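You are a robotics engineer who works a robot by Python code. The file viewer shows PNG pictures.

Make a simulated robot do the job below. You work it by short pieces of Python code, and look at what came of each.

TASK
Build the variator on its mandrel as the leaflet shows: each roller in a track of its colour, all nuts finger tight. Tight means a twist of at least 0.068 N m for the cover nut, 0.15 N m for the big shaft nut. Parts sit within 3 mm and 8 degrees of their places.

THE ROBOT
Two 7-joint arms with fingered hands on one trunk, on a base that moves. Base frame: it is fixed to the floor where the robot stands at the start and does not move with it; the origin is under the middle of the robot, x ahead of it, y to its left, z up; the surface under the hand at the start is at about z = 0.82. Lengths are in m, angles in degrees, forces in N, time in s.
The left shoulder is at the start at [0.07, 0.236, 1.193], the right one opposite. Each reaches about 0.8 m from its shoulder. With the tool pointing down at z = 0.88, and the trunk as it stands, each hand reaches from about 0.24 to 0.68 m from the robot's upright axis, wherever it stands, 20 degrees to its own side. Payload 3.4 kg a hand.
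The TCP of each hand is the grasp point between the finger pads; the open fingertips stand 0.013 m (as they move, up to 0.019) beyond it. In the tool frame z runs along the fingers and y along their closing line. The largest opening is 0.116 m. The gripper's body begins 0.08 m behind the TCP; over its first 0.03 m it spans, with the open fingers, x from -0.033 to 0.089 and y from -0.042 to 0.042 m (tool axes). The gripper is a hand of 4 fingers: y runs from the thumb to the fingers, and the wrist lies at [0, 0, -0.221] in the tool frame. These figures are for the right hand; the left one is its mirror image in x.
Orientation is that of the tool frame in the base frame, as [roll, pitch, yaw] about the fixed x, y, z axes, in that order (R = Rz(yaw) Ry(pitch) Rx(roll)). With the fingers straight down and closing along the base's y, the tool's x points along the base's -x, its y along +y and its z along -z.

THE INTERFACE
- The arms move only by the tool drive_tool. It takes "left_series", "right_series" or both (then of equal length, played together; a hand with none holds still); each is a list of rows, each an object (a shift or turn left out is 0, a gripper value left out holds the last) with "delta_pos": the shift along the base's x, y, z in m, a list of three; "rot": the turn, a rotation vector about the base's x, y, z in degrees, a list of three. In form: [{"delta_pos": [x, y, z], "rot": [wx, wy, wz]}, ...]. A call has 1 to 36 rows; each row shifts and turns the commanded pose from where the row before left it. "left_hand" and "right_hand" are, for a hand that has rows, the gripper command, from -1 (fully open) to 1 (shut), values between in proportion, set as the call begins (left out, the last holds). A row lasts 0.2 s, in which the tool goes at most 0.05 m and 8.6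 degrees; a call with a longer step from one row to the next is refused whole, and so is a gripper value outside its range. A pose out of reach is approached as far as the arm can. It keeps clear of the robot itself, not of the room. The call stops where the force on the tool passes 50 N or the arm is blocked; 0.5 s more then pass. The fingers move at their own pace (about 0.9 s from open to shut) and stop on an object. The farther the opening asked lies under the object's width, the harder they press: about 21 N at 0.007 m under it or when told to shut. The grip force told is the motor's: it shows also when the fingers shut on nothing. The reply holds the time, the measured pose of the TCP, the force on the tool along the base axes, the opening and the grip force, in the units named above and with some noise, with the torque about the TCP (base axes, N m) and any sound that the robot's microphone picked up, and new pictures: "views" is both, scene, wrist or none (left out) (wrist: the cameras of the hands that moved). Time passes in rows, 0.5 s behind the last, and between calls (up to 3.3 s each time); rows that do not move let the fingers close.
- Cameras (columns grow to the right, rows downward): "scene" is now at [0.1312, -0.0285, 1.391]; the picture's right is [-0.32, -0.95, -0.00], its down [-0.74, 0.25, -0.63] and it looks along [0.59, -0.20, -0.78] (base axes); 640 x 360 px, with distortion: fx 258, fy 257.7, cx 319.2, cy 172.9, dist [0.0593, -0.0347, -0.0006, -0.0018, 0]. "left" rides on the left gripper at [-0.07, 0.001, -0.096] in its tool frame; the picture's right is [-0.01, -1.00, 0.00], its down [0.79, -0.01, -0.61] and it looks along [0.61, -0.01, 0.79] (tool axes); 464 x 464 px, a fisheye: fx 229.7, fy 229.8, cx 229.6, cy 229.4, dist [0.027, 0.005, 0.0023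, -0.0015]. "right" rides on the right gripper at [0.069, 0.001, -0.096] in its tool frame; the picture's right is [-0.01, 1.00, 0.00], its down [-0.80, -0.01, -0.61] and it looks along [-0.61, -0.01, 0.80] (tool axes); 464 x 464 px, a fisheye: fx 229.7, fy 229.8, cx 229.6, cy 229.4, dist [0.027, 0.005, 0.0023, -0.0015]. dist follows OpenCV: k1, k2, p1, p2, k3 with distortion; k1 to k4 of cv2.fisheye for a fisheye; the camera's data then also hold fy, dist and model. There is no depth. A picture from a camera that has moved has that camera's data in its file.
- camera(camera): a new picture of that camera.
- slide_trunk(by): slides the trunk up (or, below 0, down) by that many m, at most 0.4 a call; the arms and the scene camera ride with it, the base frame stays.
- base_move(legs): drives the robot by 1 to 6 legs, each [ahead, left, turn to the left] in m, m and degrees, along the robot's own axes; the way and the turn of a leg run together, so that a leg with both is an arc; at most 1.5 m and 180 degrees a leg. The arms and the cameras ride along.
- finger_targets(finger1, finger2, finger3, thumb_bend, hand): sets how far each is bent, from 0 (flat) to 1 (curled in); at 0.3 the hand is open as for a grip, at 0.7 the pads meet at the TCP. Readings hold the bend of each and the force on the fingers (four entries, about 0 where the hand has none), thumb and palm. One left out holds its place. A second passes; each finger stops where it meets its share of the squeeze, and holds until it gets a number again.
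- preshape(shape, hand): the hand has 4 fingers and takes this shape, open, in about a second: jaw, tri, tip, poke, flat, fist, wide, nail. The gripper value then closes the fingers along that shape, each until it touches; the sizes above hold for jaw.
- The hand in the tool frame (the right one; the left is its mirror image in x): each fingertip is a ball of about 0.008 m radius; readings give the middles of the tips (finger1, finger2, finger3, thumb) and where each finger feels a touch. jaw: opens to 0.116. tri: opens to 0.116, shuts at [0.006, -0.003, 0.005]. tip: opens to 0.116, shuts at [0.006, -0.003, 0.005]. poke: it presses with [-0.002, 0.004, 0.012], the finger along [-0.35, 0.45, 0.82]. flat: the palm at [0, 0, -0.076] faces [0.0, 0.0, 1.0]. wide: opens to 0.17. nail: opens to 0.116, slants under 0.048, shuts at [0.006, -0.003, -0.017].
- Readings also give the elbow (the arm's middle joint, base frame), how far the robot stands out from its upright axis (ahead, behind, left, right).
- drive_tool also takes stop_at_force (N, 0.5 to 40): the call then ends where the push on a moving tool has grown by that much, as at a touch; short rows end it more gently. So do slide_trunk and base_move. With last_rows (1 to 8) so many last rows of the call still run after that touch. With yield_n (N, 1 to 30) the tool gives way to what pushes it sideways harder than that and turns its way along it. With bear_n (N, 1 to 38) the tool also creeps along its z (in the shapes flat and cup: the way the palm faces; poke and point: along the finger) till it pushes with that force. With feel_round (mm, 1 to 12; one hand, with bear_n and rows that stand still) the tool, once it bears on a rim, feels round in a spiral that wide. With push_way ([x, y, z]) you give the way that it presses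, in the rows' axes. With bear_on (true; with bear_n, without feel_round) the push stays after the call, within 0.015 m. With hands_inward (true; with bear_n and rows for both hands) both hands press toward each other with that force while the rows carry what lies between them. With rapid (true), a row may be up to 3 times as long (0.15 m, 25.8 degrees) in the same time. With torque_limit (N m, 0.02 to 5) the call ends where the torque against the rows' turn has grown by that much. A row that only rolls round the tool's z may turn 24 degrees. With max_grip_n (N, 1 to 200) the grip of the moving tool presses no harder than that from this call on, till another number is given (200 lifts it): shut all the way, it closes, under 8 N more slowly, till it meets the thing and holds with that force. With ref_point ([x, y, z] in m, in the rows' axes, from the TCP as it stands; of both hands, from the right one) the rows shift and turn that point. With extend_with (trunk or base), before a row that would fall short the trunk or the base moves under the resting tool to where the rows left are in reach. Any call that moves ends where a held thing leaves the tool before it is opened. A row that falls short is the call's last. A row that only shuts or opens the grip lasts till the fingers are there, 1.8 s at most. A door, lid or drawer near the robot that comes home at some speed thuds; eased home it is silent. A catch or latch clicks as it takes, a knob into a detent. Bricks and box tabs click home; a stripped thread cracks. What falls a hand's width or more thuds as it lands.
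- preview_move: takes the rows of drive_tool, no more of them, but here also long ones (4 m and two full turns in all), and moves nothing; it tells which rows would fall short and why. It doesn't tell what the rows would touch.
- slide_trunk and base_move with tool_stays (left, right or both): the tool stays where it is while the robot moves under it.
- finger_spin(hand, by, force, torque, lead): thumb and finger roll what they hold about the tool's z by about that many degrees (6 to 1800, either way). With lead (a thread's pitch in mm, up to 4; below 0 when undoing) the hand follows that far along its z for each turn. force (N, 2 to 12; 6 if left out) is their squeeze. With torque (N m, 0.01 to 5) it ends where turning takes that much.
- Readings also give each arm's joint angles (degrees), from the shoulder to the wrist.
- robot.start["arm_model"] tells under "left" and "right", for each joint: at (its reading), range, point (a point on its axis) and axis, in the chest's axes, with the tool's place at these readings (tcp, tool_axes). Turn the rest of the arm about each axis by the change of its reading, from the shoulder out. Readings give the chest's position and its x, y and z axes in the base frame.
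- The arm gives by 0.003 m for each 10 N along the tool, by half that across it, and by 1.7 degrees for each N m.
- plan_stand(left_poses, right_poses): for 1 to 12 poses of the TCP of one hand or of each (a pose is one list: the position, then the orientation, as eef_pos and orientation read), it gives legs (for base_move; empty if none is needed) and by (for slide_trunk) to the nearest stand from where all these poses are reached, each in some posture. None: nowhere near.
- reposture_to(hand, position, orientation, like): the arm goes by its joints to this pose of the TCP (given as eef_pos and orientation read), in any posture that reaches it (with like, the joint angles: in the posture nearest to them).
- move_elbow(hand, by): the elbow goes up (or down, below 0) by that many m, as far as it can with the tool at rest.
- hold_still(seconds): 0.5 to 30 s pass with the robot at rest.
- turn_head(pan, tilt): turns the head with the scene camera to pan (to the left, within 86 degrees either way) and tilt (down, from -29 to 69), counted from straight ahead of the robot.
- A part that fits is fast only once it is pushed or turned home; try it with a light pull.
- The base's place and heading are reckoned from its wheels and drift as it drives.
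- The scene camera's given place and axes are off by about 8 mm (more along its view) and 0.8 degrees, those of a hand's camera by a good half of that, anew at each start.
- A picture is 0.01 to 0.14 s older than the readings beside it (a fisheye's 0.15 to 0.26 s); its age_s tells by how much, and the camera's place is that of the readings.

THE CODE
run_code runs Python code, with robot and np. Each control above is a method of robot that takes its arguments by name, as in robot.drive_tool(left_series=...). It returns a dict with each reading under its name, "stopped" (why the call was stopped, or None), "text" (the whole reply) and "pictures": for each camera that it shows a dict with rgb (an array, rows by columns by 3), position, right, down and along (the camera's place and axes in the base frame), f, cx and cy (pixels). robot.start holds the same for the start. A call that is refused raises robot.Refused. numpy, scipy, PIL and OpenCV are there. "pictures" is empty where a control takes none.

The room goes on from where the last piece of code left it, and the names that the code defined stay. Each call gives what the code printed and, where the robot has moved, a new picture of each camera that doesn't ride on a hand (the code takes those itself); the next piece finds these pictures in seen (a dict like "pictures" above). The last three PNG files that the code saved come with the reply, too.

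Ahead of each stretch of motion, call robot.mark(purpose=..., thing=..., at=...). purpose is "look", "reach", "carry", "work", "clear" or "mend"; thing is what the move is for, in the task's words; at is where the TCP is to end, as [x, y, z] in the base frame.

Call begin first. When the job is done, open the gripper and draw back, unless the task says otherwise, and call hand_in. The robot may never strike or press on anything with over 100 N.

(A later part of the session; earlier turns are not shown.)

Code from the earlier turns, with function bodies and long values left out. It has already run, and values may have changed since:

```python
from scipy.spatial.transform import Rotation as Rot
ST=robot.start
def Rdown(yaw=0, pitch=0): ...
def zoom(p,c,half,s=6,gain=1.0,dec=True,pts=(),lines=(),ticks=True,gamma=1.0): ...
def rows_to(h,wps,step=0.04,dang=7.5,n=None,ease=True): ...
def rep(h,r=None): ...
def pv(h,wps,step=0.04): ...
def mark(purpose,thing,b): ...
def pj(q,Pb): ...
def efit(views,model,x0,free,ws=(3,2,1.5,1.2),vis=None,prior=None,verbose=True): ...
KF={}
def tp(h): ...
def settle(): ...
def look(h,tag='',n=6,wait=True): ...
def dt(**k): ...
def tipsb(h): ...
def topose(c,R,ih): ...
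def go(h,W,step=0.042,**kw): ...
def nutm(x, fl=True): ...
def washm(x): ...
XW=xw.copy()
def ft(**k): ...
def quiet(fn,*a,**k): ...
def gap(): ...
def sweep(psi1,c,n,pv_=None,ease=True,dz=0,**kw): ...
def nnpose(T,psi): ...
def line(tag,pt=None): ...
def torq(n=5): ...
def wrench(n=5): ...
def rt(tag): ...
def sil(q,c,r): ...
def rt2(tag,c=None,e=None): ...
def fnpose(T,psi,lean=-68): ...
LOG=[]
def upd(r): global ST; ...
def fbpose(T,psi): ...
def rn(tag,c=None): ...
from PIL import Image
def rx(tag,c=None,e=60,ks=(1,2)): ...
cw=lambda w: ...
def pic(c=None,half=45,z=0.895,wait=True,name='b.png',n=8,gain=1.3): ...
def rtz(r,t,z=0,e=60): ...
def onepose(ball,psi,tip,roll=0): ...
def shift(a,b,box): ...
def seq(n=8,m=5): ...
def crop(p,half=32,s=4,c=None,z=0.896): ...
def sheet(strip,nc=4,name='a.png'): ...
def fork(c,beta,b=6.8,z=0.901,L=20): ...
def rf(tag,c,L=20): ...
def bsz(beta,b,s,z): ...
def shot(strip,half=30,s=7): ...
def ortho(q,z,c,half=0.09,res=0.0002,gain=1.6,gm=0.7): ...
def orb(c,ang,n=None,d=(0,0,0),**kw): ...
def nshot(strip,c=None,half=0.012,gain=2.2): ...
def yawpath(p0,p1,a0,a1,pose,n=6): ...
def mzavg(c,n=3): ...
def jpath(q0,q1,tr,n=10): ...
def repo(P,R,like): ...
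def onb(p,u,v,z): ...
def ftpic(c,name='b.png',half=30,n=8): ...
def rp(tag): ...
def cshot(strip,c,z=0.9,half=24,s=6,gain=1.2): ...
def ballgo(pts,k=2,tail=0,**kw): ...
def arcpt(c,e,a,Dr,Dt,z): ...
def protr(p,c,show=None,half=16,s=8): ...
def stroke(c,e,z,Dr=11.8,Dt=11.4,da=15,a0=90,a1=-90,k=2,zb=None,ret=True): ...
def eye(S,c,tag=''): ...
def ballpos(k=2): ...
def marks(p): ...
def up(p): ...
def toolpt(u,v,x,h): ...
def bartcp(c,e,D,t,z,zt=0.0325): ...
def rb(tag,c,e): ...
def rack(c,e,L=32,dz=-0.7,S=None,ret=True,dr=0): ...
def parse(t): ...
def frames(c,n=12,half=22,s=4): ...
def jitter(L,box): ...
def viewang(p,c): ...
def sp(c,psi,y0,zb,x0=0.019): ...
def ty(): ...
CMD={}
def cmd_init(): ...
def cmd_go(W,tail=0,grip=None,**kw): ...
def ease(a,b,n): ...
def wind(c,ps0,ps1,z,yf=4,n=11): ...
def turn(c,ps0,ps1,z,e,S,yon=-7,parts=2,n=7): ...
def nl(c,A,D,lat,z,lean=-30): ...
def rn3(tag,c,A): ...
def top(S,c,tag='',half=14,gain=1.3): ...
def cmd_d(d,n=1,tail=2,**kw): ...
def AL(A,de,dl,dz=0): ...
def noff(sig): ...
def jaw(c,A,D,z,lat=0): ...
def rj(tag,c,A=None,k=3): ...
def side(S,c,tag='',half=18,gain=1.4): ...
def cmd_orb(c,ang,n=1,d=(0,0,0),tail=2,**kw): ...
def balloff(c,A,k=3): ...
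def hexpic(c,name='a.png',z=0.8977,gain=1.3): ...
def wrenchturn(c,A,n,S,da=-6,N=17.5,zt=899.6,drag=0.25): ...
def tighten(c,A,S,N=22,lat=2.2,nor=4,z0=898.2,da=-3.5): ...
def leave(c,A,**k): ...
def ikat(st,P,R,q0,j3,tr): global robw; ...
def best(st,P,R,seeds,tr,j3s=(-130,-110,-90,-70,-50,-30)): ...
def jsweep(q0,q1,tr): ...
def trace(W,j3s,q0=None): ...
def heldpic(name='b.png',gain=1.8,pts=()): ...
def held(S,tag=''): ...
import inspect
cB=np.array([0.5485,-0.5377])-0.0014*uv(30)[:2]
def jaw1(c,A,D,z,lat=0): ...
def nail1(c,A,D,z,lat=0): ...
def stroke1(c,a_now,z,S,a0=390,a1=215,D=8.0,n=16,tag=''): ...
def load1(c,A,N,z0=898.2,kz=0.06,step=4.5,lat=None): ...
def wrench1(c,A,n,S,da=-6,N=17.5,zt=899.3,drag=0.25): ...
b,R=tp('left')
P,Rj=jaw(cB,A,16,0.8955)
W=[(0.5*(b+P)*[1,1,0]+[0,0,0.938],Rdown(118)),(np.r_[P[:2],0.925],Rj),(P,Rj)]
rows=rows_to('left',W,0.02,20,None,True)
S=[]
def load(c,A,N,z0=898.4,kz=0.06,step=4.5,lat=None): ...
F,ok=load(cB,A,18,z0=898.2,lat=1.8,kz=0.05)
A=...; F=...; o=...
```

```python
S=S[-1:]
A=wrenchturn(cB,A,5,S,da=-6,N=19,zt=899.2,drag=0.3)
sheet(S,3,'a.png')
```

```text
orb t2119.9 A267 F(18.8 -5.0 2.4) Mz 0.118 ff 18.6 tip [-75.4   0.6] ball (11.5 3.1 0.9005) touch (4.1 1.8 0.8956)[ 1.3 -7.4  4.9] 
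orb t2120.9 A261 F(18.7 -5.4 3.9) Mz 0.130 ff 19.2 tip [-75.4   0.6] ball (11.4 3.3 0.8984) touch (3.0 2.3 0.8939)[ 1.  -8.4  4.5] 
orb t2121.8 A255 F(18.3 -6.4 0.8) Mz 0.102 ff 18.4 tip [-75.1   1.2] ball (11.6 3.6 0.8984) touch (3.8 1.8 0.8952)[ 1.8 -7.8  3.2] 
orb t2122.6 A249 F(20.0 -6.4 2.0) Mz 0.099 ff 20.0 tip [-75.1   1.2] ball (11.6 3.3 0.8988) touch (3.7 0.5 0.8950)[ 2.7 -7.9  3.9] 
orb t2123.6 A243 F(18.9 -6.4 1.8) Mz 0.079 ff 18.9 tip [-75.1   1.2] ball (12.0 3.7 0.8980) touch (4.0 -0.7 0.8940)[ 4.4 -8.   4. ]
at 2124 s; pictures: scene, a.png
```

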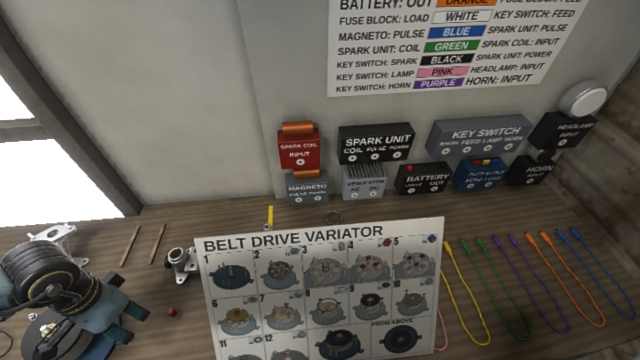

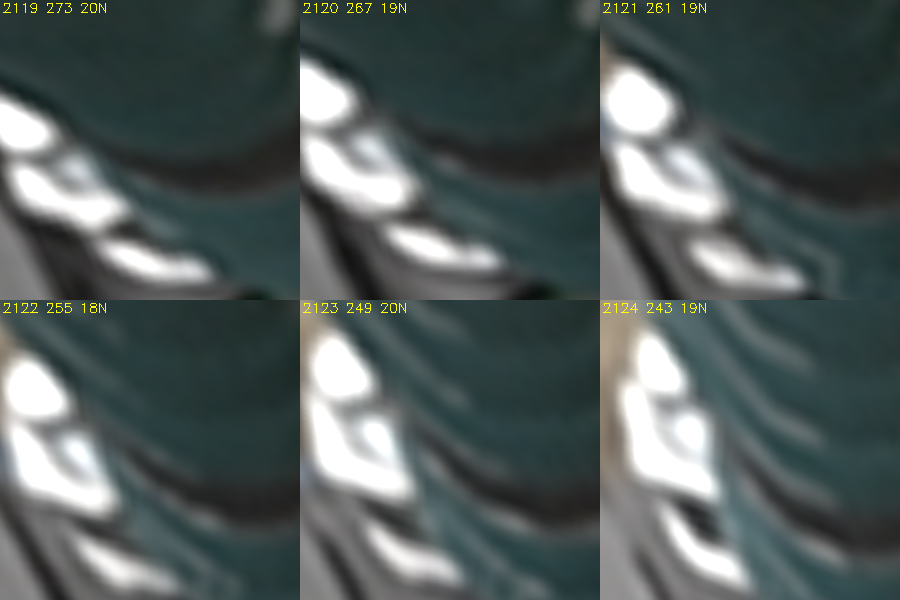

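```python
p=leave(cB,A,gain=1.0)
for x in LOG:
    if 1716<x['t']<1815 and 'left_fingertips' in x and (x['left_finger forces'][4]>12 or np.linalg.norm(x['left_contact_force'])>8):
        T=np.array(x['left_fingertips']); tc=(x.get('left_touch') or [None]*4)[3]; R_=Rot.from_euler('xyz',x['left_orientation'],degrees=True)
        F=R_.inv().apply(x.get('left_mean force',x['left_contact_force'])); M=R_.inv().apply(x['left_moment'])
        print('%.0f'%x['t'],'yaw %.0f'%x['left_orientation'][2],x['left_finger forces'][4],'Ft',np.round(F,1),'Mz %.2f'%M[2],np.round(T[3]*1e3,1),None if tc is None else np.round((np.array(tc)-T[3])*1e3,1))
```

```text
off t2127.0 A243 F(-0.3 0.4 0.2) Mz -0.079 ff 0.0 tip [-72.5   3.4] ball (49.7 2.2 0.8939)  
1717 yaw -156 13.1 Ft [-0.6 11.8 -4.2] Mz -0.27 [-19.4 -66.4   5.6] [ 0.5 -7.5  3.7]
1718 yaw -156 18.3 Ft [-0.7 16.3 -2.8] Mz -0.42 [-18.  -70.5   4.7] [-0.4 -6.6  3.1]
1719 yaw -156 20.7 Ft [-0.1 21.  -0.8] Mz -0.40 [-18.4 -67.1   3.7] [ 0.3 -8.5  5.4]
1721 yaw -161 19.5 Ft [-0.3 19.8 -3.5] Mz -0.42 [-19.1 -66.6   3.5] [-0.5 -7.8  5.2]
1722 yaw -166 19.9 Ft [-0.7 20.3 -3.1] Mz -0.30 [-19.1 -66.6   3.5] [-0.2 -8.4  5.3]
1723 yaw -172 20.2 Ft [-0.5 20.2 -3.5] Mz -0.16 [-19.9 -67.6   3.8] [ 1.1 -6.2  4. ]
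1725 yaw -178 19.2 Ft [ 0.6 18.2 -1.8] Mz -0.40 [-20.6 -69.9   2.4] [ 3.5 -7.3  5.8]
1726 yaw 177 26.3 Ft [ 1.4 20.3 -4.8] Mz -0.67 [-17.5 -71.3   2.3] [ 3.3 -6.1  4.6]
1728 yaw 172 26.3 Ft [ 1.1 21.  -6.6] Mz -0.58 [-16.5 -69.    3.6] [ 1.3 -8.   4.1]
1729 yaw 172 12.1 Ft [-4.6 12.2  1. ] Mz -0.56 [-12.6 -78.9  -0.9] [ 0.  -8.   2.8]
1739 yaw -130 12.1 Ft [ 0.8 11.   0.3] Mz -0.13 [-18.9 -71.    2.4] [ 0.  -9.1  1.6]
1741 yaw -130 17.3 Ft [ 1.1 15.4  0.6] Mz -0.24 [-18.8 -74.2   0.2] [ 1.7 -6.8  3.9]
1742 yaw -130 20.2 Ft [ 1.3 20.3 -0.6] Mz -0.27 [-18.7 -73.1   1. ] [ 1.6 -6.2  4.2]
1743 yaw -135 19.3 Ft [ 1.3 20.5 -2.4] Mz -0.25 [-19.1 -73.    1.9] [ 0.6 -6.7  4. ]
1744 yaw -140 18.8 Ft [ 1.3 19.  -2.7] Mz -0.23 [-19.5 -71.7   2.2] [ 1.  -7.7  2.5]
1745 yaw -144 18.6 Ft [ 1.6 18.6 -2.1] Mz -0.23 [-18.4 -72.3   2.1] [ 0.  -6.7  2.9]
1746 yaw -150 19.9 Ft [ 2.4 19.4 -2.8] Mz -0.15 [-18.4 -71.    2. ] [ 0.4 -6.7  3.1]
1747 yaw -155 19.9 Ft [ 2.3 19.8 -2. ] Mz -0.19 [-18.4 -71.    2. ] [ 0.1 -7.5  3.6]
1748 yaw -160 21.0 Ft [ 2.7 20.7 -4.3] Mz -0.18 [-18.4 -71.    2. ] [ 1.6 -7.1  3.1]
1749 yaw -165 20.1 Ft [ 3.4 20.3 -4.6] Mz -0.10 [-18.4 -71.    2. ] [ 1.2 -6.7  3.4]
1750 yaw -165 11.1 Ft [ 3.3 11.4 -2. ] Mz 0.05 [-18.3 -80.8  -2.6] [ 1.5 -7.1  3.4]
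1752 yaw -127 12.8 Ft [-1.2 12.5  1.8] Mz -0.18 [-19.4 -84.3  -5.1] [ 2.5 -5.9  3.4]
1753 yaw -127 22.2 Ft [-0.7 23.7 -3.6] Mz -0.42 [-19.1 -77.    0.2] [ 3.6 -7.1  3.7]
1754 yaw -126 31.3 Ft [-0.9 29.  -6.7] Mz -0.50 [-19.5 -71.6   2.4] [ 3.8 -7.3  4.7]
1755 yaw -131 32.4 Ft [-1.3 29.  -7.5] Mz -0.60 [-19.5 -71.6   2.4] [ 3.6 -6.9  4.5]
1756 yaw -136 33.9 Ft [-1.1 29.9 -9. ] Mz -0.56 [-19.5 -71.6   2.4] [ 2.9 -8.2  4.2]
1757 yaw -141 32.1 Ft [-1.2 28.4 -7.7] Mz -0.59 [-19.2 -70.4   3.4] [ 2.9 -7.1  3.8]
1758 yaw -146 33.4 Ft [-1.4 29.7 -8.3] Mz -0.59 [-19.6 -71.6   3. ] [ 1.4 -6.5  3.7]
1759 yaw -151 34.2 Ft [-0.3 30.1 -8.3] Mz -0.59 [-18.9 -71.2   2.9] [ 1.1 -6.9  4.1]
1760 yaw -156 35.3 Ft [-0.3 30.3 -9.9] Mz -0.57 [-18.9 -71.2   2.9] [ 0.9 -6.9  4.2]
1761 yaw -157 13.4 Ft [-0.  11.9 -1.9] Mz -0.24 [-19.1 -85.5  -4.4] [ 2.3 -6.7  1.3]
1770 yaw -134 10.4 Ft [-0.1 10.4  2.1] Mz -0.22 [-19.5 -82.5  -3.4] [ 2.3 -9.   2.5]
1771 yaw -134 13.5 Ft [-0.6 13.1  2.4] Mz -0.35 [-18.7 -80.1  -1.9] [ 1.  -7.7  3. ]
1772 yaw -134 16.7 Ft [-0.  16.2  1.1] Mz -0.34 [-19.3 -77.   -1.8] [ 1.1 -7.8  5.2]
1772 yaw -134 19.5 Ft [-1.2 18.7 -0.6] Mz -0.41 [-18.6 -74.9   0.6] [ 1.  -8.8  4.1]
1773 yaw -134 21.4 Ft [ 0.6 19.2 -2. ] Mz -0.36 [-19.9 -73.7   1. ] [ 0.6 -7.9  4.1]
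1774 yaw -134 24.0 Ft [-0.6 23.2 -3.2] Mz -0.48 [-19.  -70.9   1.9] [ 0.1 -6.4  4.7]
1775 yaw -134 22.1 Ft [ 1.5 21.2 -5.7] Mz -0.27 [-17.5 -72.1   1.7] [-0.4 -6.8  4.6]
1776 yaw -138 24.9 Ft [ 1.6 21.5 -6.3] Mz -0.28 [-17.5 -72.1   1.7] [ 0.3 -7.5  4.8]
1777 yaw -142 32.6 Ft [ 1.9 20.9 -6.9] Mz -0.28 [-17.5 -72.1   1.7] [ 0.8 -7.2  3.8]
1778 yaw -146 23.3 Ft [ 3.3 21.7 -5. ] Mz -0.14 [-17.5 -72.1   1.7] [-0.4 -6.5  4.5]
1779 yaw -150 27.9 Ft [ 2.  22.7 -4.5] Mz -0.23 [-17.5 -72.1   1.7] [-0.9 -6.2  4.9]
1780 yaw -154 32.6 Ft [ 2.2 24.6 -5.9] Mz -0.31 [-17.5 -72.1   1.7] [-0.7 -5.   4.7]
1781 yaw -158 30.4 Ft [ 3.4 22.1 -5. ] Mz -0.24 [-17.5 -72.1   1.7] [-0.4 -7.   4.2]
1792 yaw -166 8.1 Ft [ 0.8  7.7 -1.3] Mz -0.08 [-17.5 -78.   -1.6] [-2.1 -7.7  5. ]
1793 yaw -166 10.4 Ft [ 0.9 10.1 -1.6] Mz -0.08 [-18.2 -75.1   0.4] [ 0.4 -9.1  4.2]
1794 yaw -166 12.3 Ft [-0.1 12.1 -1.6] Mz -0.18 [-18.4 -72.8   2.6] [ 1.8 -8.6  3.5]
1794 yaw -166 15.5 Ft [ 0.3 15.  -3.1] Mz -0.25 [-18.1 -70.    3.7] [ 0.4 -8.   3.9]
1795 yaw -166 17.2 Ft [ 1.5 16.2 -3. ] Mz -0.15 [-16.8 -68.3   4.3] [-0.4 -8.   2.9]
1796 yaw -172 16.2 Ft [ 3.1 16.2 -2.2] Mz -0.04 [-16.8 -68.3   4.3] [-1.  -6.9  4.1]
1797 yaw -178 17.3 Ft [ 2.4 17.2 -3.6] Mz -0.14 [-16.8 -68.3   4.3] [-1.3 -6.6  4.1]
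1798 yaw 176 18.0 Ft [ 3.7 17.6 -4.6] Mz -0.03 [-16.8 -68.3   4.3] [-1.6 -6.4  4. ]
1799 yaw 170 17.8 Ft [ 3.9 17.3 -4.1] Mz -0.03 [-16.6 -66.7   5.1] [-1.2 -6.7  2.9]
1800 yaw 164 17.5 Ft [ 5.6 17.2 -2.8] Mz 0.13 [-15.4 -67.8   5.5] [-1.8 -6.8  2.3]
1802 yaw 158 16.6 Ft [ 4.5 16.4 -2.3] Mz 0.12 [-15.4 -67.8   5.5] [-0.9 -6.2  3.3]
1803 yaw 152 17.5 Ft [ 4.8 17.1 -2.2] Mz 0.08 [-15.6 -66.3   5. ] [ 2.4 -7.3  4.2]
1804 yaw 132 17.4 Ft [ 3.6 17.4 -3.4] Mz -0.03 [-16.5 -65.3   4.5] [-2.4 -7.8  3.7]
1805 yaw 132 17.3 Ft [ 4.5 17.7 -2. ] Mz -0.00 [-16.2 -66.    4.8] [-0.8 -6.8  2.6]
1806 yaw 132 18.4 Ft [ 5.5 18.  -1.7] Mz 0.14 [-16.2 -66.    4.8] [ 0.8 -7.   2. ]
1806 yaw 132 18.8 Ft [ 5.6 19.  -1.7] Mz 0.14 [-15.7 -65.    5.8] [-0.2 -7.2  0.5]
1808 yaw 129 17.0 Ft [ 5.2 17.   0.5] Mz 0.10 [-15.7 -65.    5.8] [ 2.3 -7.1  3.9]
1809 yaw 125 19.0 Ft [ 5.1 19.  -2.2] Mz 0.07 [-16.1 -64.6   5.8] [ 1.6 -6.3  4.5]
1810 yaw 122 19.2 Ft [ 4.9 19.2 -1.3] Mz 0.09 [-15.6 -64.1   6.3] [ 1.8 -7.1  4.2]
1811 yaw 118 18.6 Ft [ 5.1 19.4 -1.7] Mz 0.07 [-15.6 -64.1   6.3] [ 1.5 -6.9  4. ]
at 2127 s; pictures: scene, b.png
```

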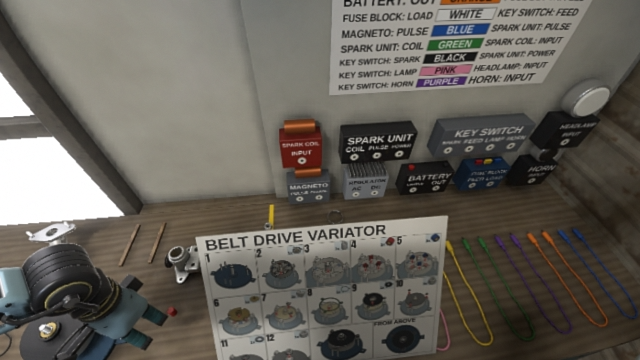

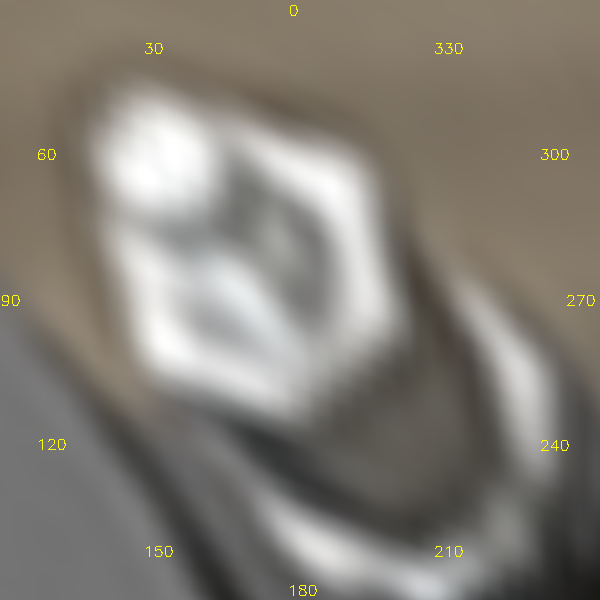

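```python
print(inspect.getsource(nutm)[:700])
mark('work','cover nut',jaw(cB,262,-12,0.895)[0])
quiet(ft,thumb_bend=0.11)
A=284
r=quiet(go,'left',[jaw(cB,262,16,0.8965),jaw(cB,A,12,0.8965)],step=0.015)
settle(); cmd_init(); o=balloff(cB,A); print(o)
cmd_d(AL(A,15-o[0],1.5-o[1],898.5-o[2]),2,tail=1); rj('near',cB)
S=[]
def firm(c,A,S,N=25,nor=5,da=-4.5,lat=2.0,z0=898.2,zt=899.0):
    F,ok=load(c,A,N,z0=z0,lat=lat,kz=0.035,step=6); side(S,c,'%.0fN'%F[0],gain=1.0)
    if not ok: return A
    for k in range(4):
        o=balloff(c,A); cmd_d(AL(A,np.clip(0.7*(F[0]-N),-1.5,2),2.0,np.clip(0.5*(zt-o[2]),-0.8,0.8)),1); F=rj('drag',c)
        if -F[1]>0.25*F[0] or balloff(c,A)[1]>4: break
    for k in range(nor):
        o=balloff(c,A); A+=da
        cmd_orb(c,da,2,d=AL(A,np.clip(0.6*(F[0]-N),-1.2,2),0.5 if o[1]<4 else 0,np.clip(0.5*(zt-o[2]),-0.8,0.8))); F=rj('orb',c); side(S,c,'%.0f %.0fN'%(A,F[0]),gain=1.0)
        if abs(ST['left_finger forces'][4]-np.linalg.norm(F[:3]))>7 or F[0]<10 or F[0]>31 or abs(F[3])>0.35: break
    return A
A=firm(cB,A,S)
sheet(S,3,'a.png')
```

```text
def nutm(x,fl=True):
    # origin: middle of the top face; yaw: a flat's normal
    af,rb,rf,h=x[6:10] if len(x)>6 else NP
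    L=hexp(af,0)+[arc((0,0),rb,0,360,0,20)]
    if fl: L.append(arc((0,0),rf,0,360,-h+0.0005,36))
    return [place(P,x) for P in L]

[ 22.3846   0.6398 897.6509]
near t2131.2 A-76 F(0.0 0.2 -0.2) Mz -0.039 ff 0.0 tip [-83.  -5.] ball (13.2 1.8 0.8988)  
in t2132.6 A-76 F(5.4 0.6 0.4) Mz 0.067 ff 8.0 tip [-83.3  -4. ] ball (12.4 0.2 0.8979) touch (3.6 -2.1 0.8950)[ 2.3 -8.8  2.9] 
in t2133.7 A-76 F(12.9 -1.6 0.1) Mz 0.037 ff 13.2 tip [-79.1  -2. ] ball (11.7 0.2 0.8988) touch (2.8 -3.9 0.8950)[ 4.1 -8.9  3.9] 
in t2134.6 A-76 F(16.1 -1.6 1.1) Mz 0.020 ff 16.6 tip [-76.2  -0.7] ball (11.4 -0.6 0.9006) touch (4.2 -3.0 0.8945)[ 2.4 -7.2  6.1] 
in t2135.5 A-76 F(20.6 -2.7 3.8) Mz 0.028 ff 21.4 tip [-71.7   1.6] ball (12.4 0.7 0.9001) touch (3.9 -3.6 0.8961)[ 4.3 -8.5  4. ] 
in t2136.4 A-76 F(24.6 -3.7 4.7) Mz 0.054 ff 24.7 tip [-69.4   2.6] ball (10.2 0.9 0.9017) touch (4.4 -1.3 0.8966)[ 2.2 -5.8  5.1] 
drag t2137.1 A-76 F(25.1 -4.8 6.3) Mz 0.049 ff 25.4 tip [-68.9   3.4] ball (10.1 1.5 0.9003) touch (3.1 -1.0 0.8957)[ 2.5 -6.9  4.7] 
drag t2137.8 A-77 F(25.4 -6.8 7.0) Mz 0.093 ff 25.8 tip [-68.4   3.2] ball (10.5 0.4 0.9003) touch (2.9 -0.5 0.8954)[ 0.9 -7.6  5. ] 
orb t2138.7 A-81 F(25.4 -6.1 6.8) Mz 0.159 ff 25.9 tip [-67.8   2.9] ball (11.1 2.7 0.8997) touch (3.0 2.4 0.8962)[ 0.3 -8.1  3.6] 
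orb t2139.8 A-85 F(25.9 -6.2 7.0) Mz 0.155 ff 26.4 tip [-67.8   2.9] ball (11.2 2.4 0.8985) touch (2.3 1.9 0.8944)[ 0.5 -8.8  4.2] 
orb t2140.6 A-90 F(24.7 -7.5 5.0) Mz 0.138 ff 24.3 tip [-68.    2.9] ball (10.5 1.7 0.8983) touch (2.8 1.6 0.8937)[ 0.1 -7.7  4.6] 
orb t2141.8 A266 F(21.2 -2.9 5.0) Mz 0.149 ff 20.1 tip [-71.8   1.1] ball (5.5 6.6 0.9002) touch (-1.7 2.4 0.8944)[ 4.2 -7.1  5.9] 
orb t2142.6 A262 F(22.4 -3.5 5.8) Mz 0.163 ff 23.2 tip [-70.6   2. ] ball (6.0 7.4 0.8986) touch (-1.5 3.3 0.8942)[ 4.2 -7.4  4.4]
at 2143 s; pictures: scene, a.png
```

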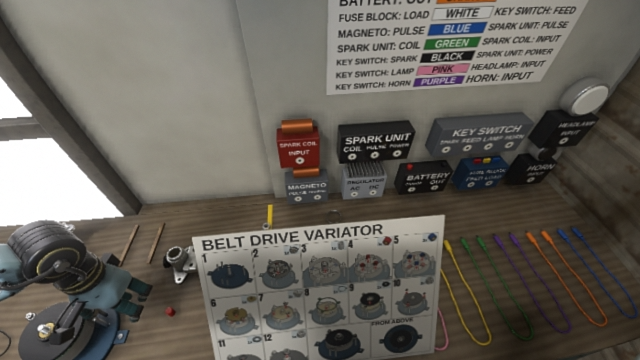

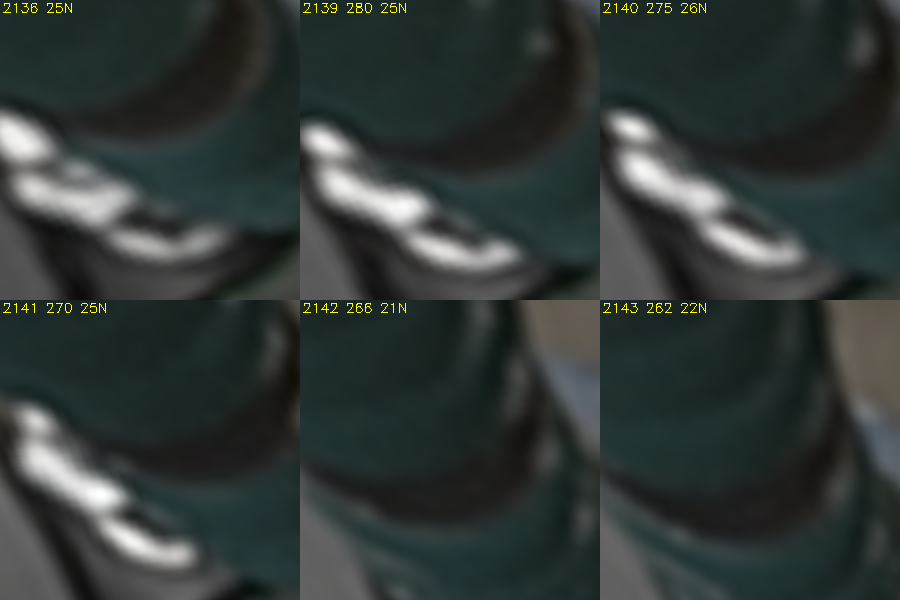

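```python
mark('clear','cover nut',CMD['P']+AL(A,42,0,30))
cmd_d(AL(A,24,2,-4),4,tail=0); cmd_d(AL(A,20,-3,9),2,tail=0); rj('off',cB); p=hexpic(cB,'b.png',gain=1.0)
cA=np.array([0.5460,-0.4250]); cC=np.array([0.4485,-0.4835])
for nm,c,As in (('C',cC,(160,140,120,100)),('A',cA,(130,100,70,40))):
    print(nm); trace([jaw(c,a,8,0.8965) for a in As],[-100,-100],q0=[60,114,-100,120,-100,59,As[0]-160])
```

```text
off t2144.9 A261 F(0.7 -0.1 -0.8) Mz 0.002 ff 0.0 tip [-92.2 -11.3] ball (19.2 8.0 0.9139)  
C
[0, 131, -100, 128, -114, -8, 14] m 16 e 0.000 tcp [ 0.347 -0.467  0.893] wrist [ 0.346 -0.467  1.114] clear 0.225
[2, 129, -100, 120, -149, -11, 29] m 15 e 0.000 tcp [ 0.358 -0.433  0.893] wrist [ 0.358 -0.433  1.114] clear 0.225
[9, 128, -100, 113, -184, -15, 44] m -20 e 0.000 tcp [ 0.381 -0.405  0.893] wrist [ 0.381 -0.405  1.114] clear 0.225
[20, 127, -100, 107, -214, -22, 52] m -50 e 0.000 tcp [ 0.412 -0.387  0.893] wrist [ 0.412 -0.387  1.114] clear 0.225
A
[37, 122, -100, 96, -54, 36, -81] m 25 e 0.000 tcp [ 0.466 -0.359  0.893] wrist [ 0.466 -0.359  1.114] clear 0.225
[46, 115, -100, 82, -57, 46, -112] m 32 e 0.000 tcp [ 0.51  -0.328  0.893] wrist [ 0.51  -0.328  1.114] clear 0.225
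[56, 107, -100, 72, -64, 54, -138] m 34 e 0.000 tcp [ 0.563 -0.323  0.893] wrist [ 0.563 -0.323  1.114] clear 0.225
[64, 100, -100, 68, -70, 59, -162] m 10 e 0.000 tcp [ 0.612 -0.345  0.893] wrist [ 0.612 -0.345  1.114] clear 0.225
at 2145 s; pictures: scene, b.png
```

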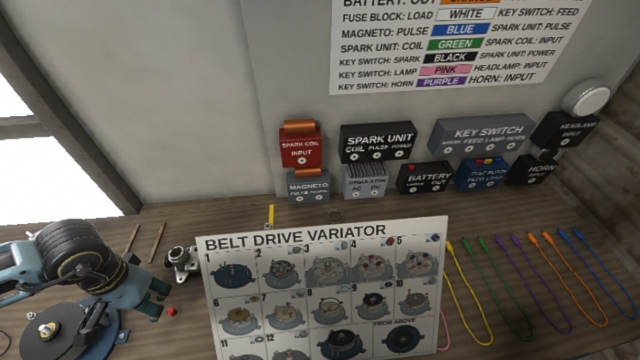

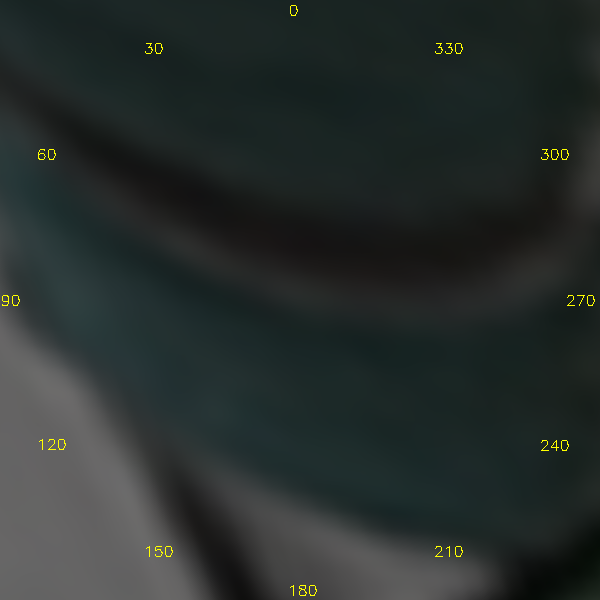

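```python
b,R=tp('left'); P,Rj=jaw(cC,140,32,0.90)
mark('reach','cover nut',jaw(cC,140,6,0.8965)[0])
W=[(b+[0,0,0.048],R),(np.array([0.47,-0.50,0.955]),Rdown(110)),(np.r_[P[:2]+[0.02,0.01],0.945],Rj)]
r=go('left',W,step=0.035)
if r is not None:
    quiet(ft,thumb_bend=0.11)
    p=hexpic(cC,'a.png',gain=1.0); Image.fromarray(p['rgb']).save('c.png')
    pv('left',[jaw(cC,140,10,0.8965),jaw(cC,140,-12,0.8965),jaw(cC,115,-12,0.8965)],0.02)
```

```text
preview left : every row is in reach
left t=2149.9 at [ 0.3601 -0.4073  0.945 ] yaw 50.0 tilt [-0.  0.] F [-0.2 -0.1  0.6] M [ 0.    0.   -0.04] w 0.0973 g 0.1 j [  40  147 -110  119  -59   32  -78]
  >> stops so far: 2, the hardest at 64 N
preview left : every row is in reach
at 2151 s; pictures: scene, a.png, c.png
```

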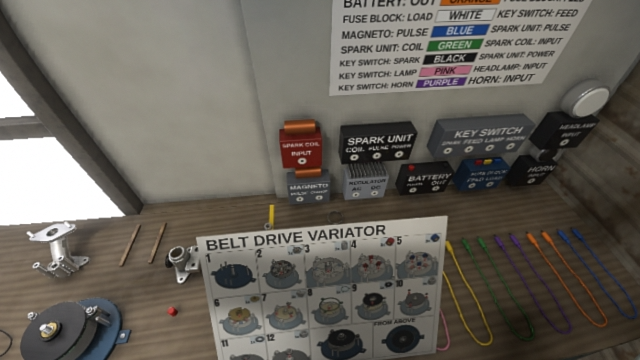

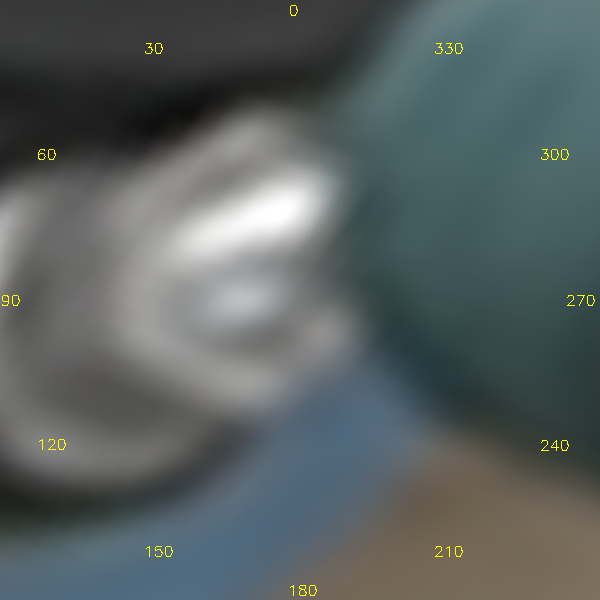

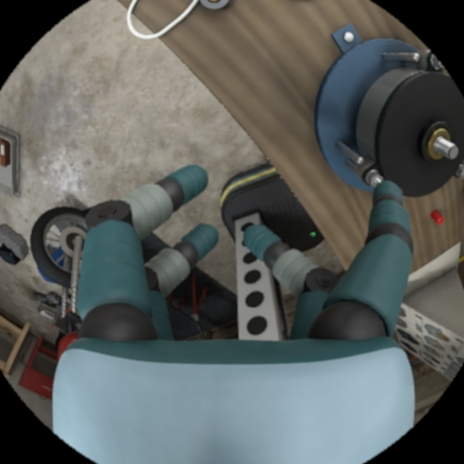

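```python
cC=np.array([0.4492,-0.4828]); A=152
r=go('left',[jaw(cC,146,14,0.915),jaw(cC,A,10,0.8965)],step=0.015)
if r is not None:
    mark('work','cover nut',jaw(cC,132,-12,0.8965)[0])
    settle(); cmd_init(); o=balloff(cC,A); print(o)
    cmd_d(AL(A,15.5-o[0],1.2-o[1],898.5-o[2]),2,tail=1); rj('near',cC)
    S=[]; side(S,cC,'near',gain=1.0)
    A=firm(cC,A,S,N=24,nor=5,lat=1.2)
    sheet(S,4,'a.png')
```

```text
preview left : every row is in reach
left t=2152.5 at [ 0.3488 -0.4509  0.8925] yaw 62.0 tilt [-0.  0.] F [-0.4 -0.5 -0.2] M [ 0.   -0.01 -0.01] w 0.0879 g 0.1 j [  25  134 -112  124  -58   11  -60]
  >> stops so far: 2, the hardest at 64 N
[ 20.4542   1.9475 896.1153]
near t2153.9 A152 F(0.5 -0.6 -0.7) Mz 0.030 ff 0.0 tip [-82.5  -4. ] ball (14.9 1.3 0.8988)  
in t2155.2 A152 F(5.6 -0.5 -0.2) Mz -0.056 ff 7.7 tip [-84.3  -5.4] ball (11.0 1.2 0.8989) touch (3.4 -1.2 0.8958)[ 2.4 -7.6  3.1] 
in t2156.1 A152 F(12.1 -2.0 -0.2) Mz 0.017 ff 12.3 tip [-80.   -2.4] ball (11.4 1.4 0.8986) touch (2.0 -0.9 0.8951)[ 2.2 -9.4  3.4] 
in t2157.0 A153 F(16.8 -2.6 1.2) Mz 0.020 ff 17.2 tip [-76.7  -0.6] ball (10.9 1.7 0.8999) touch (2.3 -0.2 0.8960)[ 1.9 -8.6  3.9] 
in t2158.0 A153 F(21.5 -2.8 4.8) Mz 0.006 ff 22.1 tip [-72.2   1.1] ball (10.8 0.6 0.9002) touch (3.1 -2.2 0.8949)[ 2.8 -7.8  5.3] 
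in t2158.9 A153 F(23.0 -2.9 5.2) Mz 0.025 ff 23.3 tip [-71.    1.5] ball (10.9 0.6 0.8999) touch (3.0 -1.6 0.8943)[ 2.2 -7.9  5.5] 
drag t2159.6 A153 F(24.4 -3.8 5.9) Mz 0.048 ff 25.1 tip [-69.7   2.4] ball (10.9 0.0 0.8994) touch (2.4 -0.9 0.8940)[ 0.9 -8.5  5.3] 
drag t2160.5 A152 F(24.3 -6.4 6.4) Mz 0.131 ff 24.8 tip [-69.7   2.4] ball (10.5 1.2 0.8996) touch (1.8 0.1 0.8937)[ 1.1 -8.7  5.8] 
orb t2161.4 A148 F(21.9 -7.0 4.2) Mz 0.096 ff 21.6 tip [-69.7   2.4] ball (11.5 0.8 0.8995) touch (3.1 0.7 0.8952)[ 0.1 -8.4  4.3] 
orb t2162.3 A143 F(24.5 -7.1 6.3) Mz 0.121 ff 25.4 tip [-69.7   2.4] ball (10.6 1.4 0.8989) touch (3.2 2.1 0.8940)[-0.7 -7.3  4.9] 
orb t2163.2 A139 F(25.2 -7.8 6.2) Mz 0.176 ff 25.7 tip [-69.1   2.9] ball (10.2 1.8 0.8981) touch (2.6 2.7 0.8935)[-0.9 -7.6  4.6] 
orb t2164.1 A134 F(23.4 -8.5 4.0) Mz 0.189 ff 23.4 tip [-69.1   2.9] ball (11.4 2.3 0.8982) touch (3.9 2.7 0.8937)[-0.4 -7.5  4.5] 
orb t2165.2 A130 F(24.6 -8.1 5.5) Mz 0.091 ff 25.0 tip [-69.1   2.9] ball (10.6 2.4 0.8989) touch (3.4 2.8 0.8949)[-0.4 -7.2  3.9]
at 2165 s; pictures: scene, a.png
```

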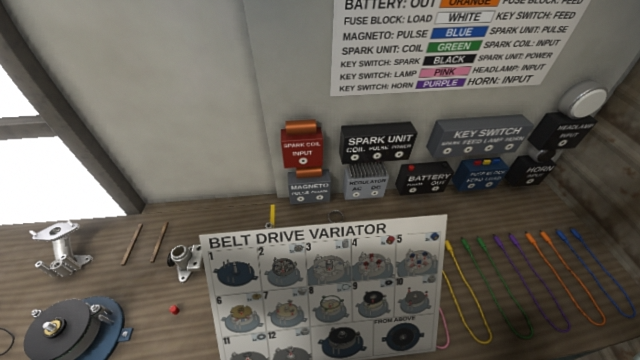

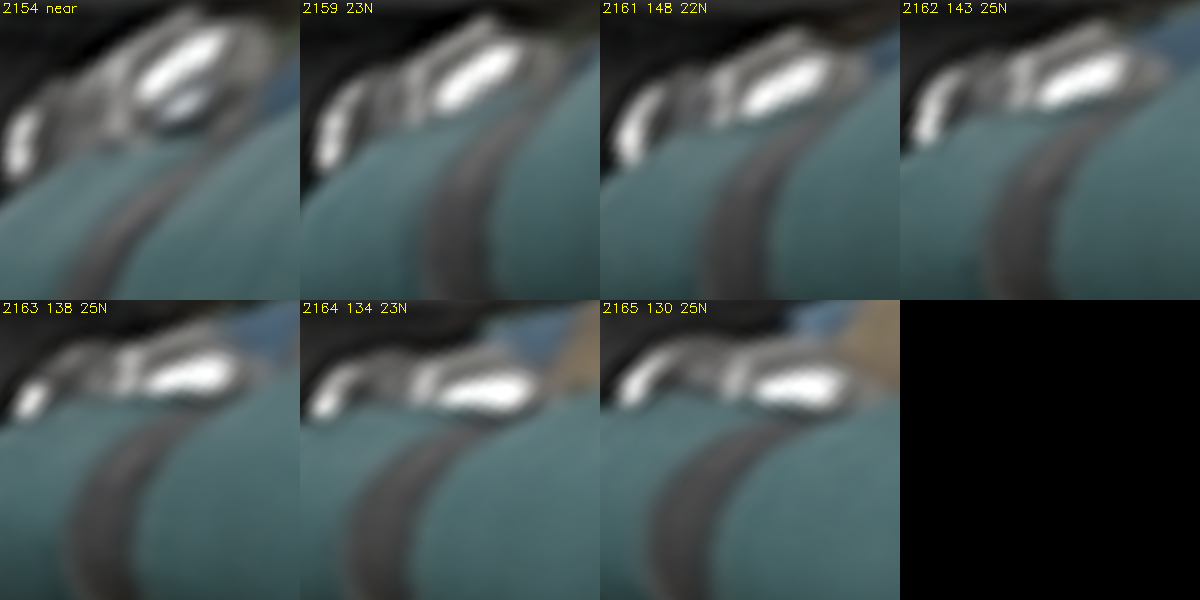

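```python
mark('clear','cover nut',CMD['P']+AL(A,42,0,30))
cmd_d(AL(A,24,-3,-7),4,tail=0); cmd_d(AL(A,18,-3,10),2,tail=0); quiet(ft,thumb_bend=0.13)
b,R=tp('left'); P,Rj=jaw(cA,110,30,0.90)
mark('reach','cover nut',jaw(cA,110,6,0.8965)[0])
r=go('left',[(b+[0,0.01,0.02],R),(np.r_[P[:2],0.905],Rj)],step=0.03)
rj('off',cA); p=hexpic(cA,'a.png',gain=1.0); Image.fromarray(p['rgb']).save('c.png'); pW=p
```

```text
preview left : every row is in reach
left t=2171.0 at [ 0.4859 -0.3154  0.905 ] yaw 20.0 tilt [-0.  0.] F [-0.1  0.2  0.5] M [ 0.01  0.   -0.01] w 0.0869 g 0.0 j [  47  119 -102   84  -55   45 -106]
  >> stops so far: 2, the hardest at 64 N
off t2171.0 A110 F(0.2 0.0 0.5) Mz -0.016 ff 0.0 tip [-81.9  -3.5] ball (41.7 -0.7 0.9085)
at 2171 s; pictures: scene, a.png, c.png
```

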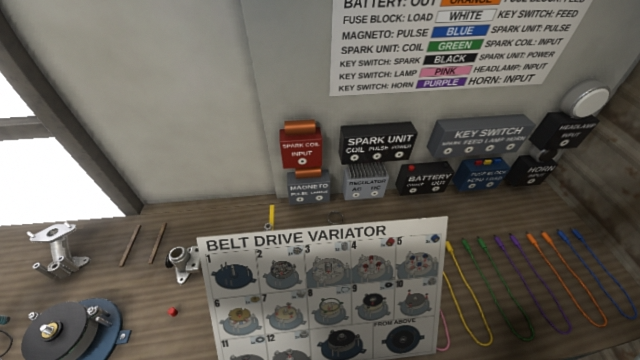

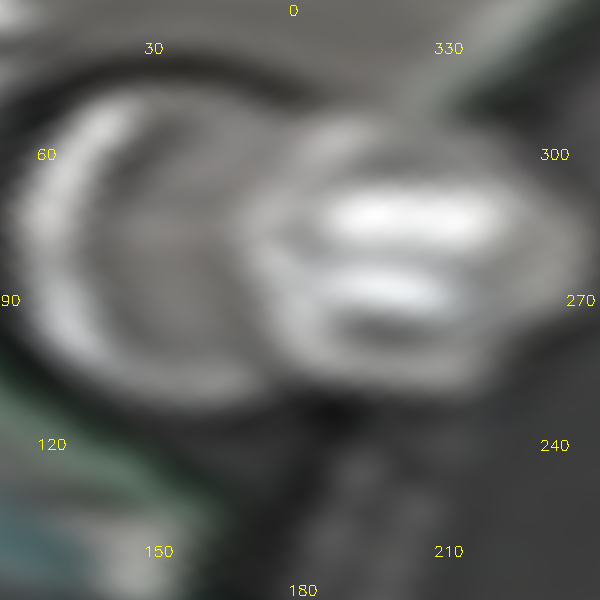

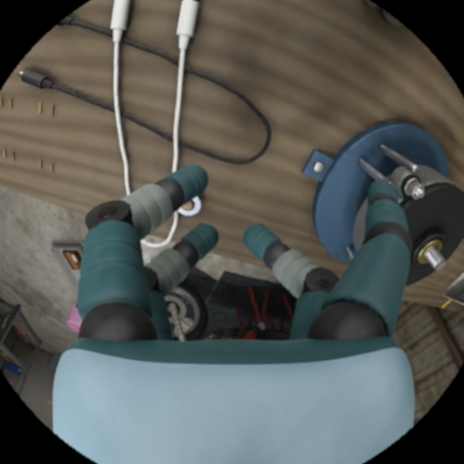

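```python
cA=np.array([0.5470,-0.4255]); A=117
r=go('left',[jaw(cA,A,10,0.8965)],step=0.015)
if r is not None:
    mark('work','cover nut',jaw(cA,95,-12,0.8965)[0])
    settle(); cmd_init(); o=balloff(cA,A); print(o)
    cmd_d(AL(A,15.5-o[0],1.2-o[1],898.5-o[2]),2,tail=1); rj('near',cA)
    S=[]; side(S,cA,'near',gain=1.0)
    A=firm(cA,A,S,N=24,nor=5,lat=1.2)
    sheet(S,4,'a.png')
```

```text
preview left : every row is in reach
left t=2172.3 at [ 0.483  -0.3418  0.8925] yaw 27.0 tilt [-0.  0.] F [-0.6  0.7 -0.1] M [ 0.02 -0.01  0.  ] w 0.0869 g 0.0 j [  43  119 -103   89  -56   40  -96]
  >> stops so far: 2, the hardest at 64 N
[ 22.2826  -2.2327 894.842 ]
near t2173.6 A117 F(-0.4 -0.3 0.0) Mz 0.038 ff 0.0 tip [-81.9  -3.5] ball (15.8 -0.6 0.8968)  
in t2175.0 A117 F(1.4 -0.3 -0.3) Mz -0.008 ff 2.5 tip [-80.9  -4.1] ball (13.1 1.6 0.8987) touch (4.0 -1.9 0.8947)[ 3.5 -9.1  4.1] 
in t2175.9 A117 F(6.5 0.8 1.1) Mz -0.011 ff 6.9 tip [-77.8  -1.1] ball (12.2 0.3 0.8980) touch (3.3 -3.5 0.8940)[ 3.8 -8.9  4. ] 
in t2176.8 A117 F(10.4 0.5 1.1) Mz -0.011 ff 10.9 tip [-74.7   0.9] ball (12.1 0.1 0.8985) touch (4.6 -2.8 0.8937)[ 2.9 -7.5  4.8] 
in t2177.7 A117 F(14.1 -1.1 2.3) Mz 0.063 ff 14.9 tip [-71.8   2.9] ball (11.3 -0.1 0.8981) touch (3.8 -3.5 0.8942)[ 3.4 -7.5  3.9] 
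in t2178.6 A117 F(16.8 -1.4 2.5) Mz 0.022 ff 17.6 tip [-67.2   4.1] ball (10.5 2.2 0.8989) touch (3.4 -2.7 0.8943)[ 4.9 -7.2  4.6] 
in t2179.5 A117 F(21.7 -1.0 5.4) Mz 0.046 ff 23.0 tip [-63.4   6.4] ball (9.0 2.2 0.9003) touch (2.7 -1.5 0.8970)[ 3.7 -6.3  3.3] 
in t2180.4 A118 F(25.1 -0.9 8.7) Mz -0.029 ff 25.8 tip [-60.9   6.7] ball (11.7 1.3 0.9001) touch (3.9 -1.4 0.8968)[ 2.7 -7.8  3.4] 
drag t2181.1 A117 F(24.3 -2.5 8.5) Mz 0.036 ff 24.6 tip [-61.1   6.7] ball (10.4 1.9 0.8997) touch (2.8 -0.8 0.8958)[ 2.7 -7.6  4. ] 
drag t2181.8 A117 F(22.9 -4.7 7.2) Mz 0.092 ff 22.4 tip [-61.1   6.7] ball (11.1 1.8 0.8993) touch (3.6 -2.3 0.8961)[ 4.1 -7.5  3.2] 
drag t2182.6 A117 F(23.5 -4.5 5.5) Mz 0.034 ff 23.3 tip [-62.2   7.6] ball (9.0 2.0 0.8969) touch (2.6 -1.2 0.8938)[ 3.2 -6.4  3.1] 
drag t2183.3 A117 F(22.7 -5.1 3.2) Mz 0.167 ff 22.2 tip [-62.2   7.6] ball (9.2 5.3 0.8968) touch (3.0 1.3 0.8968)[ 4.  -6.2  0. ] 
orb t2184.3 A113 F(22.7 -4.2 2.2) Mz 0.150 ff 22.6 tip [-62.2   7.6] ball (8.8 4.7 0.8971) touch (2.3 1.7 0.8966)[ 3.  -6.5  0.4] 
orb t2185.2 A108 F(23.1 -3.9 0.1) Mz 0.078 ff 21.6 tip [-60.6   7.4] ball (9.2 5.0 0.8974) touch (2.1 2.7 0.8973)[ 2.3 -7.1  0. ] 
orb t2186.1 A104 F(23.5 -2.8 0.6) Mz 0.126 ff 23.4 tip [-60.6   7.4] ball (9.1 5.3 0.8977) touch (2.9 3.3 0.8979)[ 2.  -6.2 -0.3] 
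orb t2187.0 A99 F(24.1 -2.4 0.3) Mz 0.094 ff 23.7 tip [-59.4   8. ] ball (9.2 4.8 0.8976) touch (2.8 2.0 0.8983)[ 2.8 -6.4 -0.7] 
orb t2187.9 A95 F(24.2 -3.6 -0.9) Mz 0.127 ff 23.3 tip [-58.5   8. ] ball (10.7 4.9 0.8979) touch (3.4 2.7 0.8988)[ 2.2 -7.3 -0.9]
at 2188 s; pictures: scene, a.png
```

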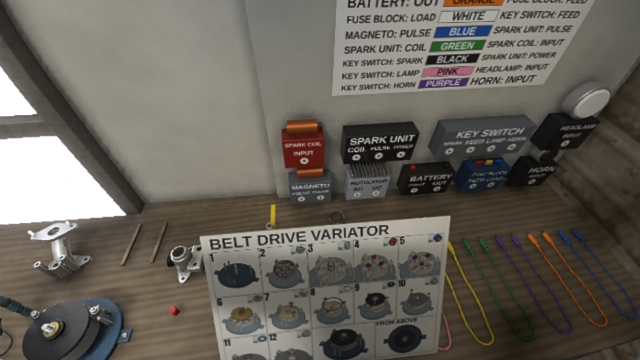

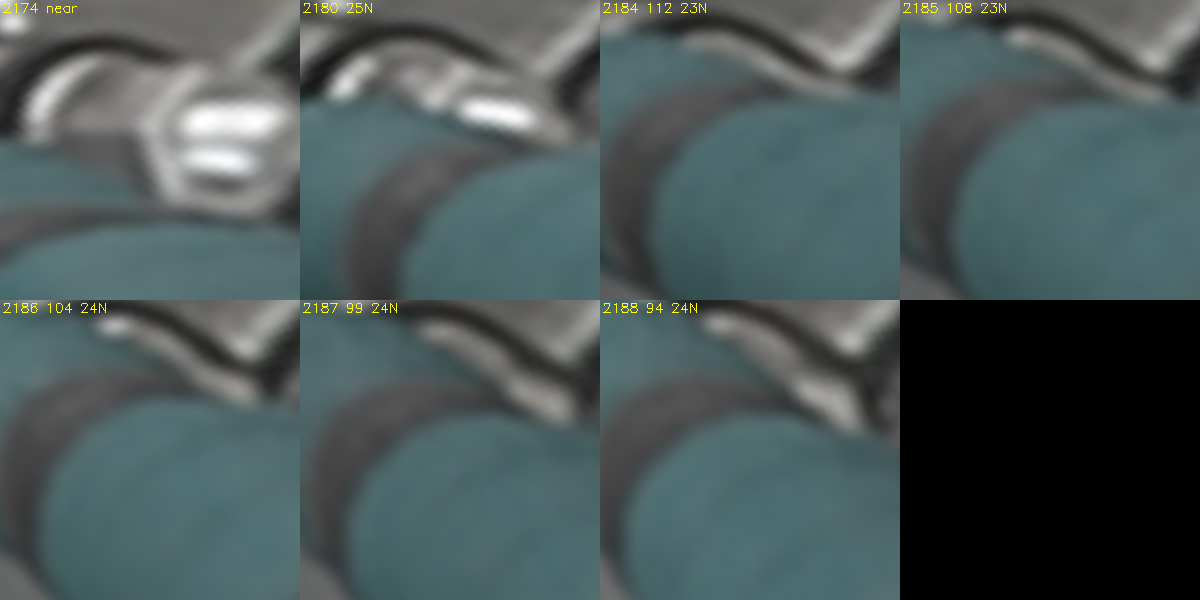

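```python
mark('clear','cover nut',CMD['P']+AL(A,55,0,0))
cmd_d(AL(A,28,-4,-6),4,tail=0); cmd_d(AL(A,26,-8,9),2,tail=0); quiet(ft,thumb_bend=0.105); rj('off',cA); p=hexpic(cA,'a.png',gain=1.0); Image.fromarray(p['rgb']).save('c.png')
```

```text
off t2191.0 A94 F(-0.2 0.1 -0.1) Mz 0.016 ff 0.0 tip [-84.6  -5. ] ball (25.9 -5.9 0.9144)  
at 2191 s; pictures: scene, a.png, c.png
```

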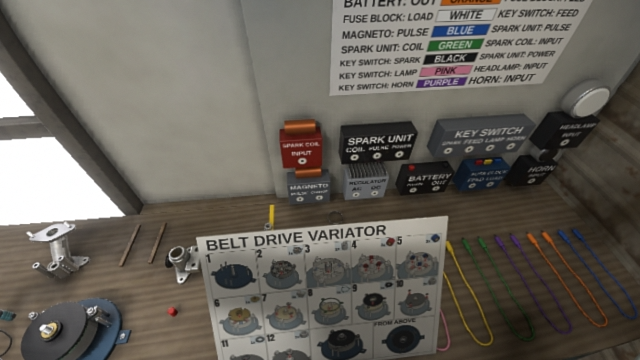

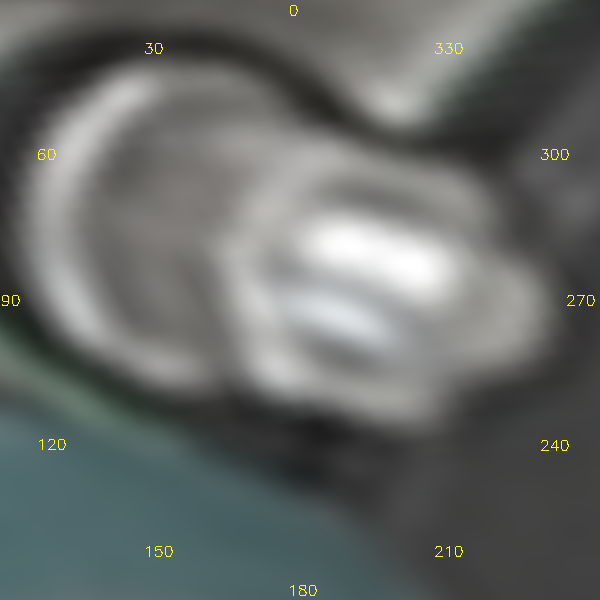

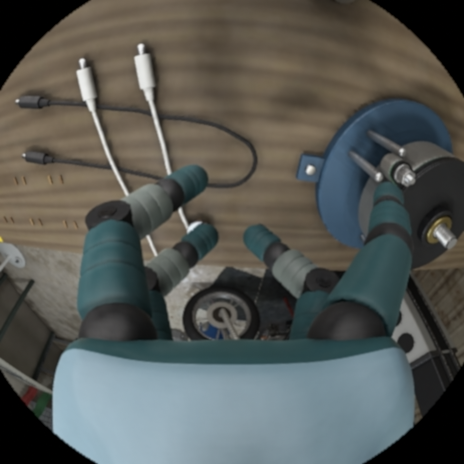

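```python
NPAIR=np.array([-0.019,0,0.0047])
def npz(c,psi,z): R=Rdown(psi); return topose(np.r_[c[:2],z],R,NPAIR),R
cW=np.array([0.438,-0.290])
mark('reach','washer',npz(cW,90,0.831)[0])
upd(robot.preshape(shape='tip',hand='left')); KF.clear()
r=go('left',[npz(cW,90,0.862)],step=0.03,grip=cw(0.046),max_grip_n=200)
p=look('left',n=8); print(XW, ST['left_fingertips'])
x=efit([p],washm,np.array(XW,float),[0,1],ws=(4,3,2,1.2)); print(x)
Image.fromarray(zoom(p,pj(p,np.r_[cW,0.831])[0],70,6,gain=1.1,gamma=0.8,pts=[pj(p,t)[0] for t in tipsb('left')]+[pj(p,np.r_[cW,0.831])[0]])).save('a.png')
```

```text
preview left : every row is in reach
left t=2195.0 at [ 0.438  -0.309   0.8667] yaw 90.0 tilt [-0.  0.] F [-0.2  0.1 -0.4] M [-0.01  0.01 -0.01] w 0.0454 g 0.1 j [  37  115 -110   81  -35   34  -53]
  >> stops so far: 2, the hardest at 64 N
[ 0.4379 -0.2901  0.8291  0.      0.      0.      0.0126  0.0063  0.0061  0.0037] [[-0.019, 0.0312, 0.0053], [0.0189, 0.031, 0.0053], [0.0192, -0.031, 0.0055], [-0.0177, -0.0304, 0.0045]]
fit [0.4391, -0.2916, 0.8291, 0.0, 0.0, 0.0, 0.0126, 0.0063, 0.0061, 0.0037] n 70 med px 0.27 sd [0.13, 0.16]
[ 0.4391 -0.2916  0.8291  0.      0.      0.      0.0126  0.0063  0.0061  0.0037]
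at 2196 s; pictures: scene, a.png
```

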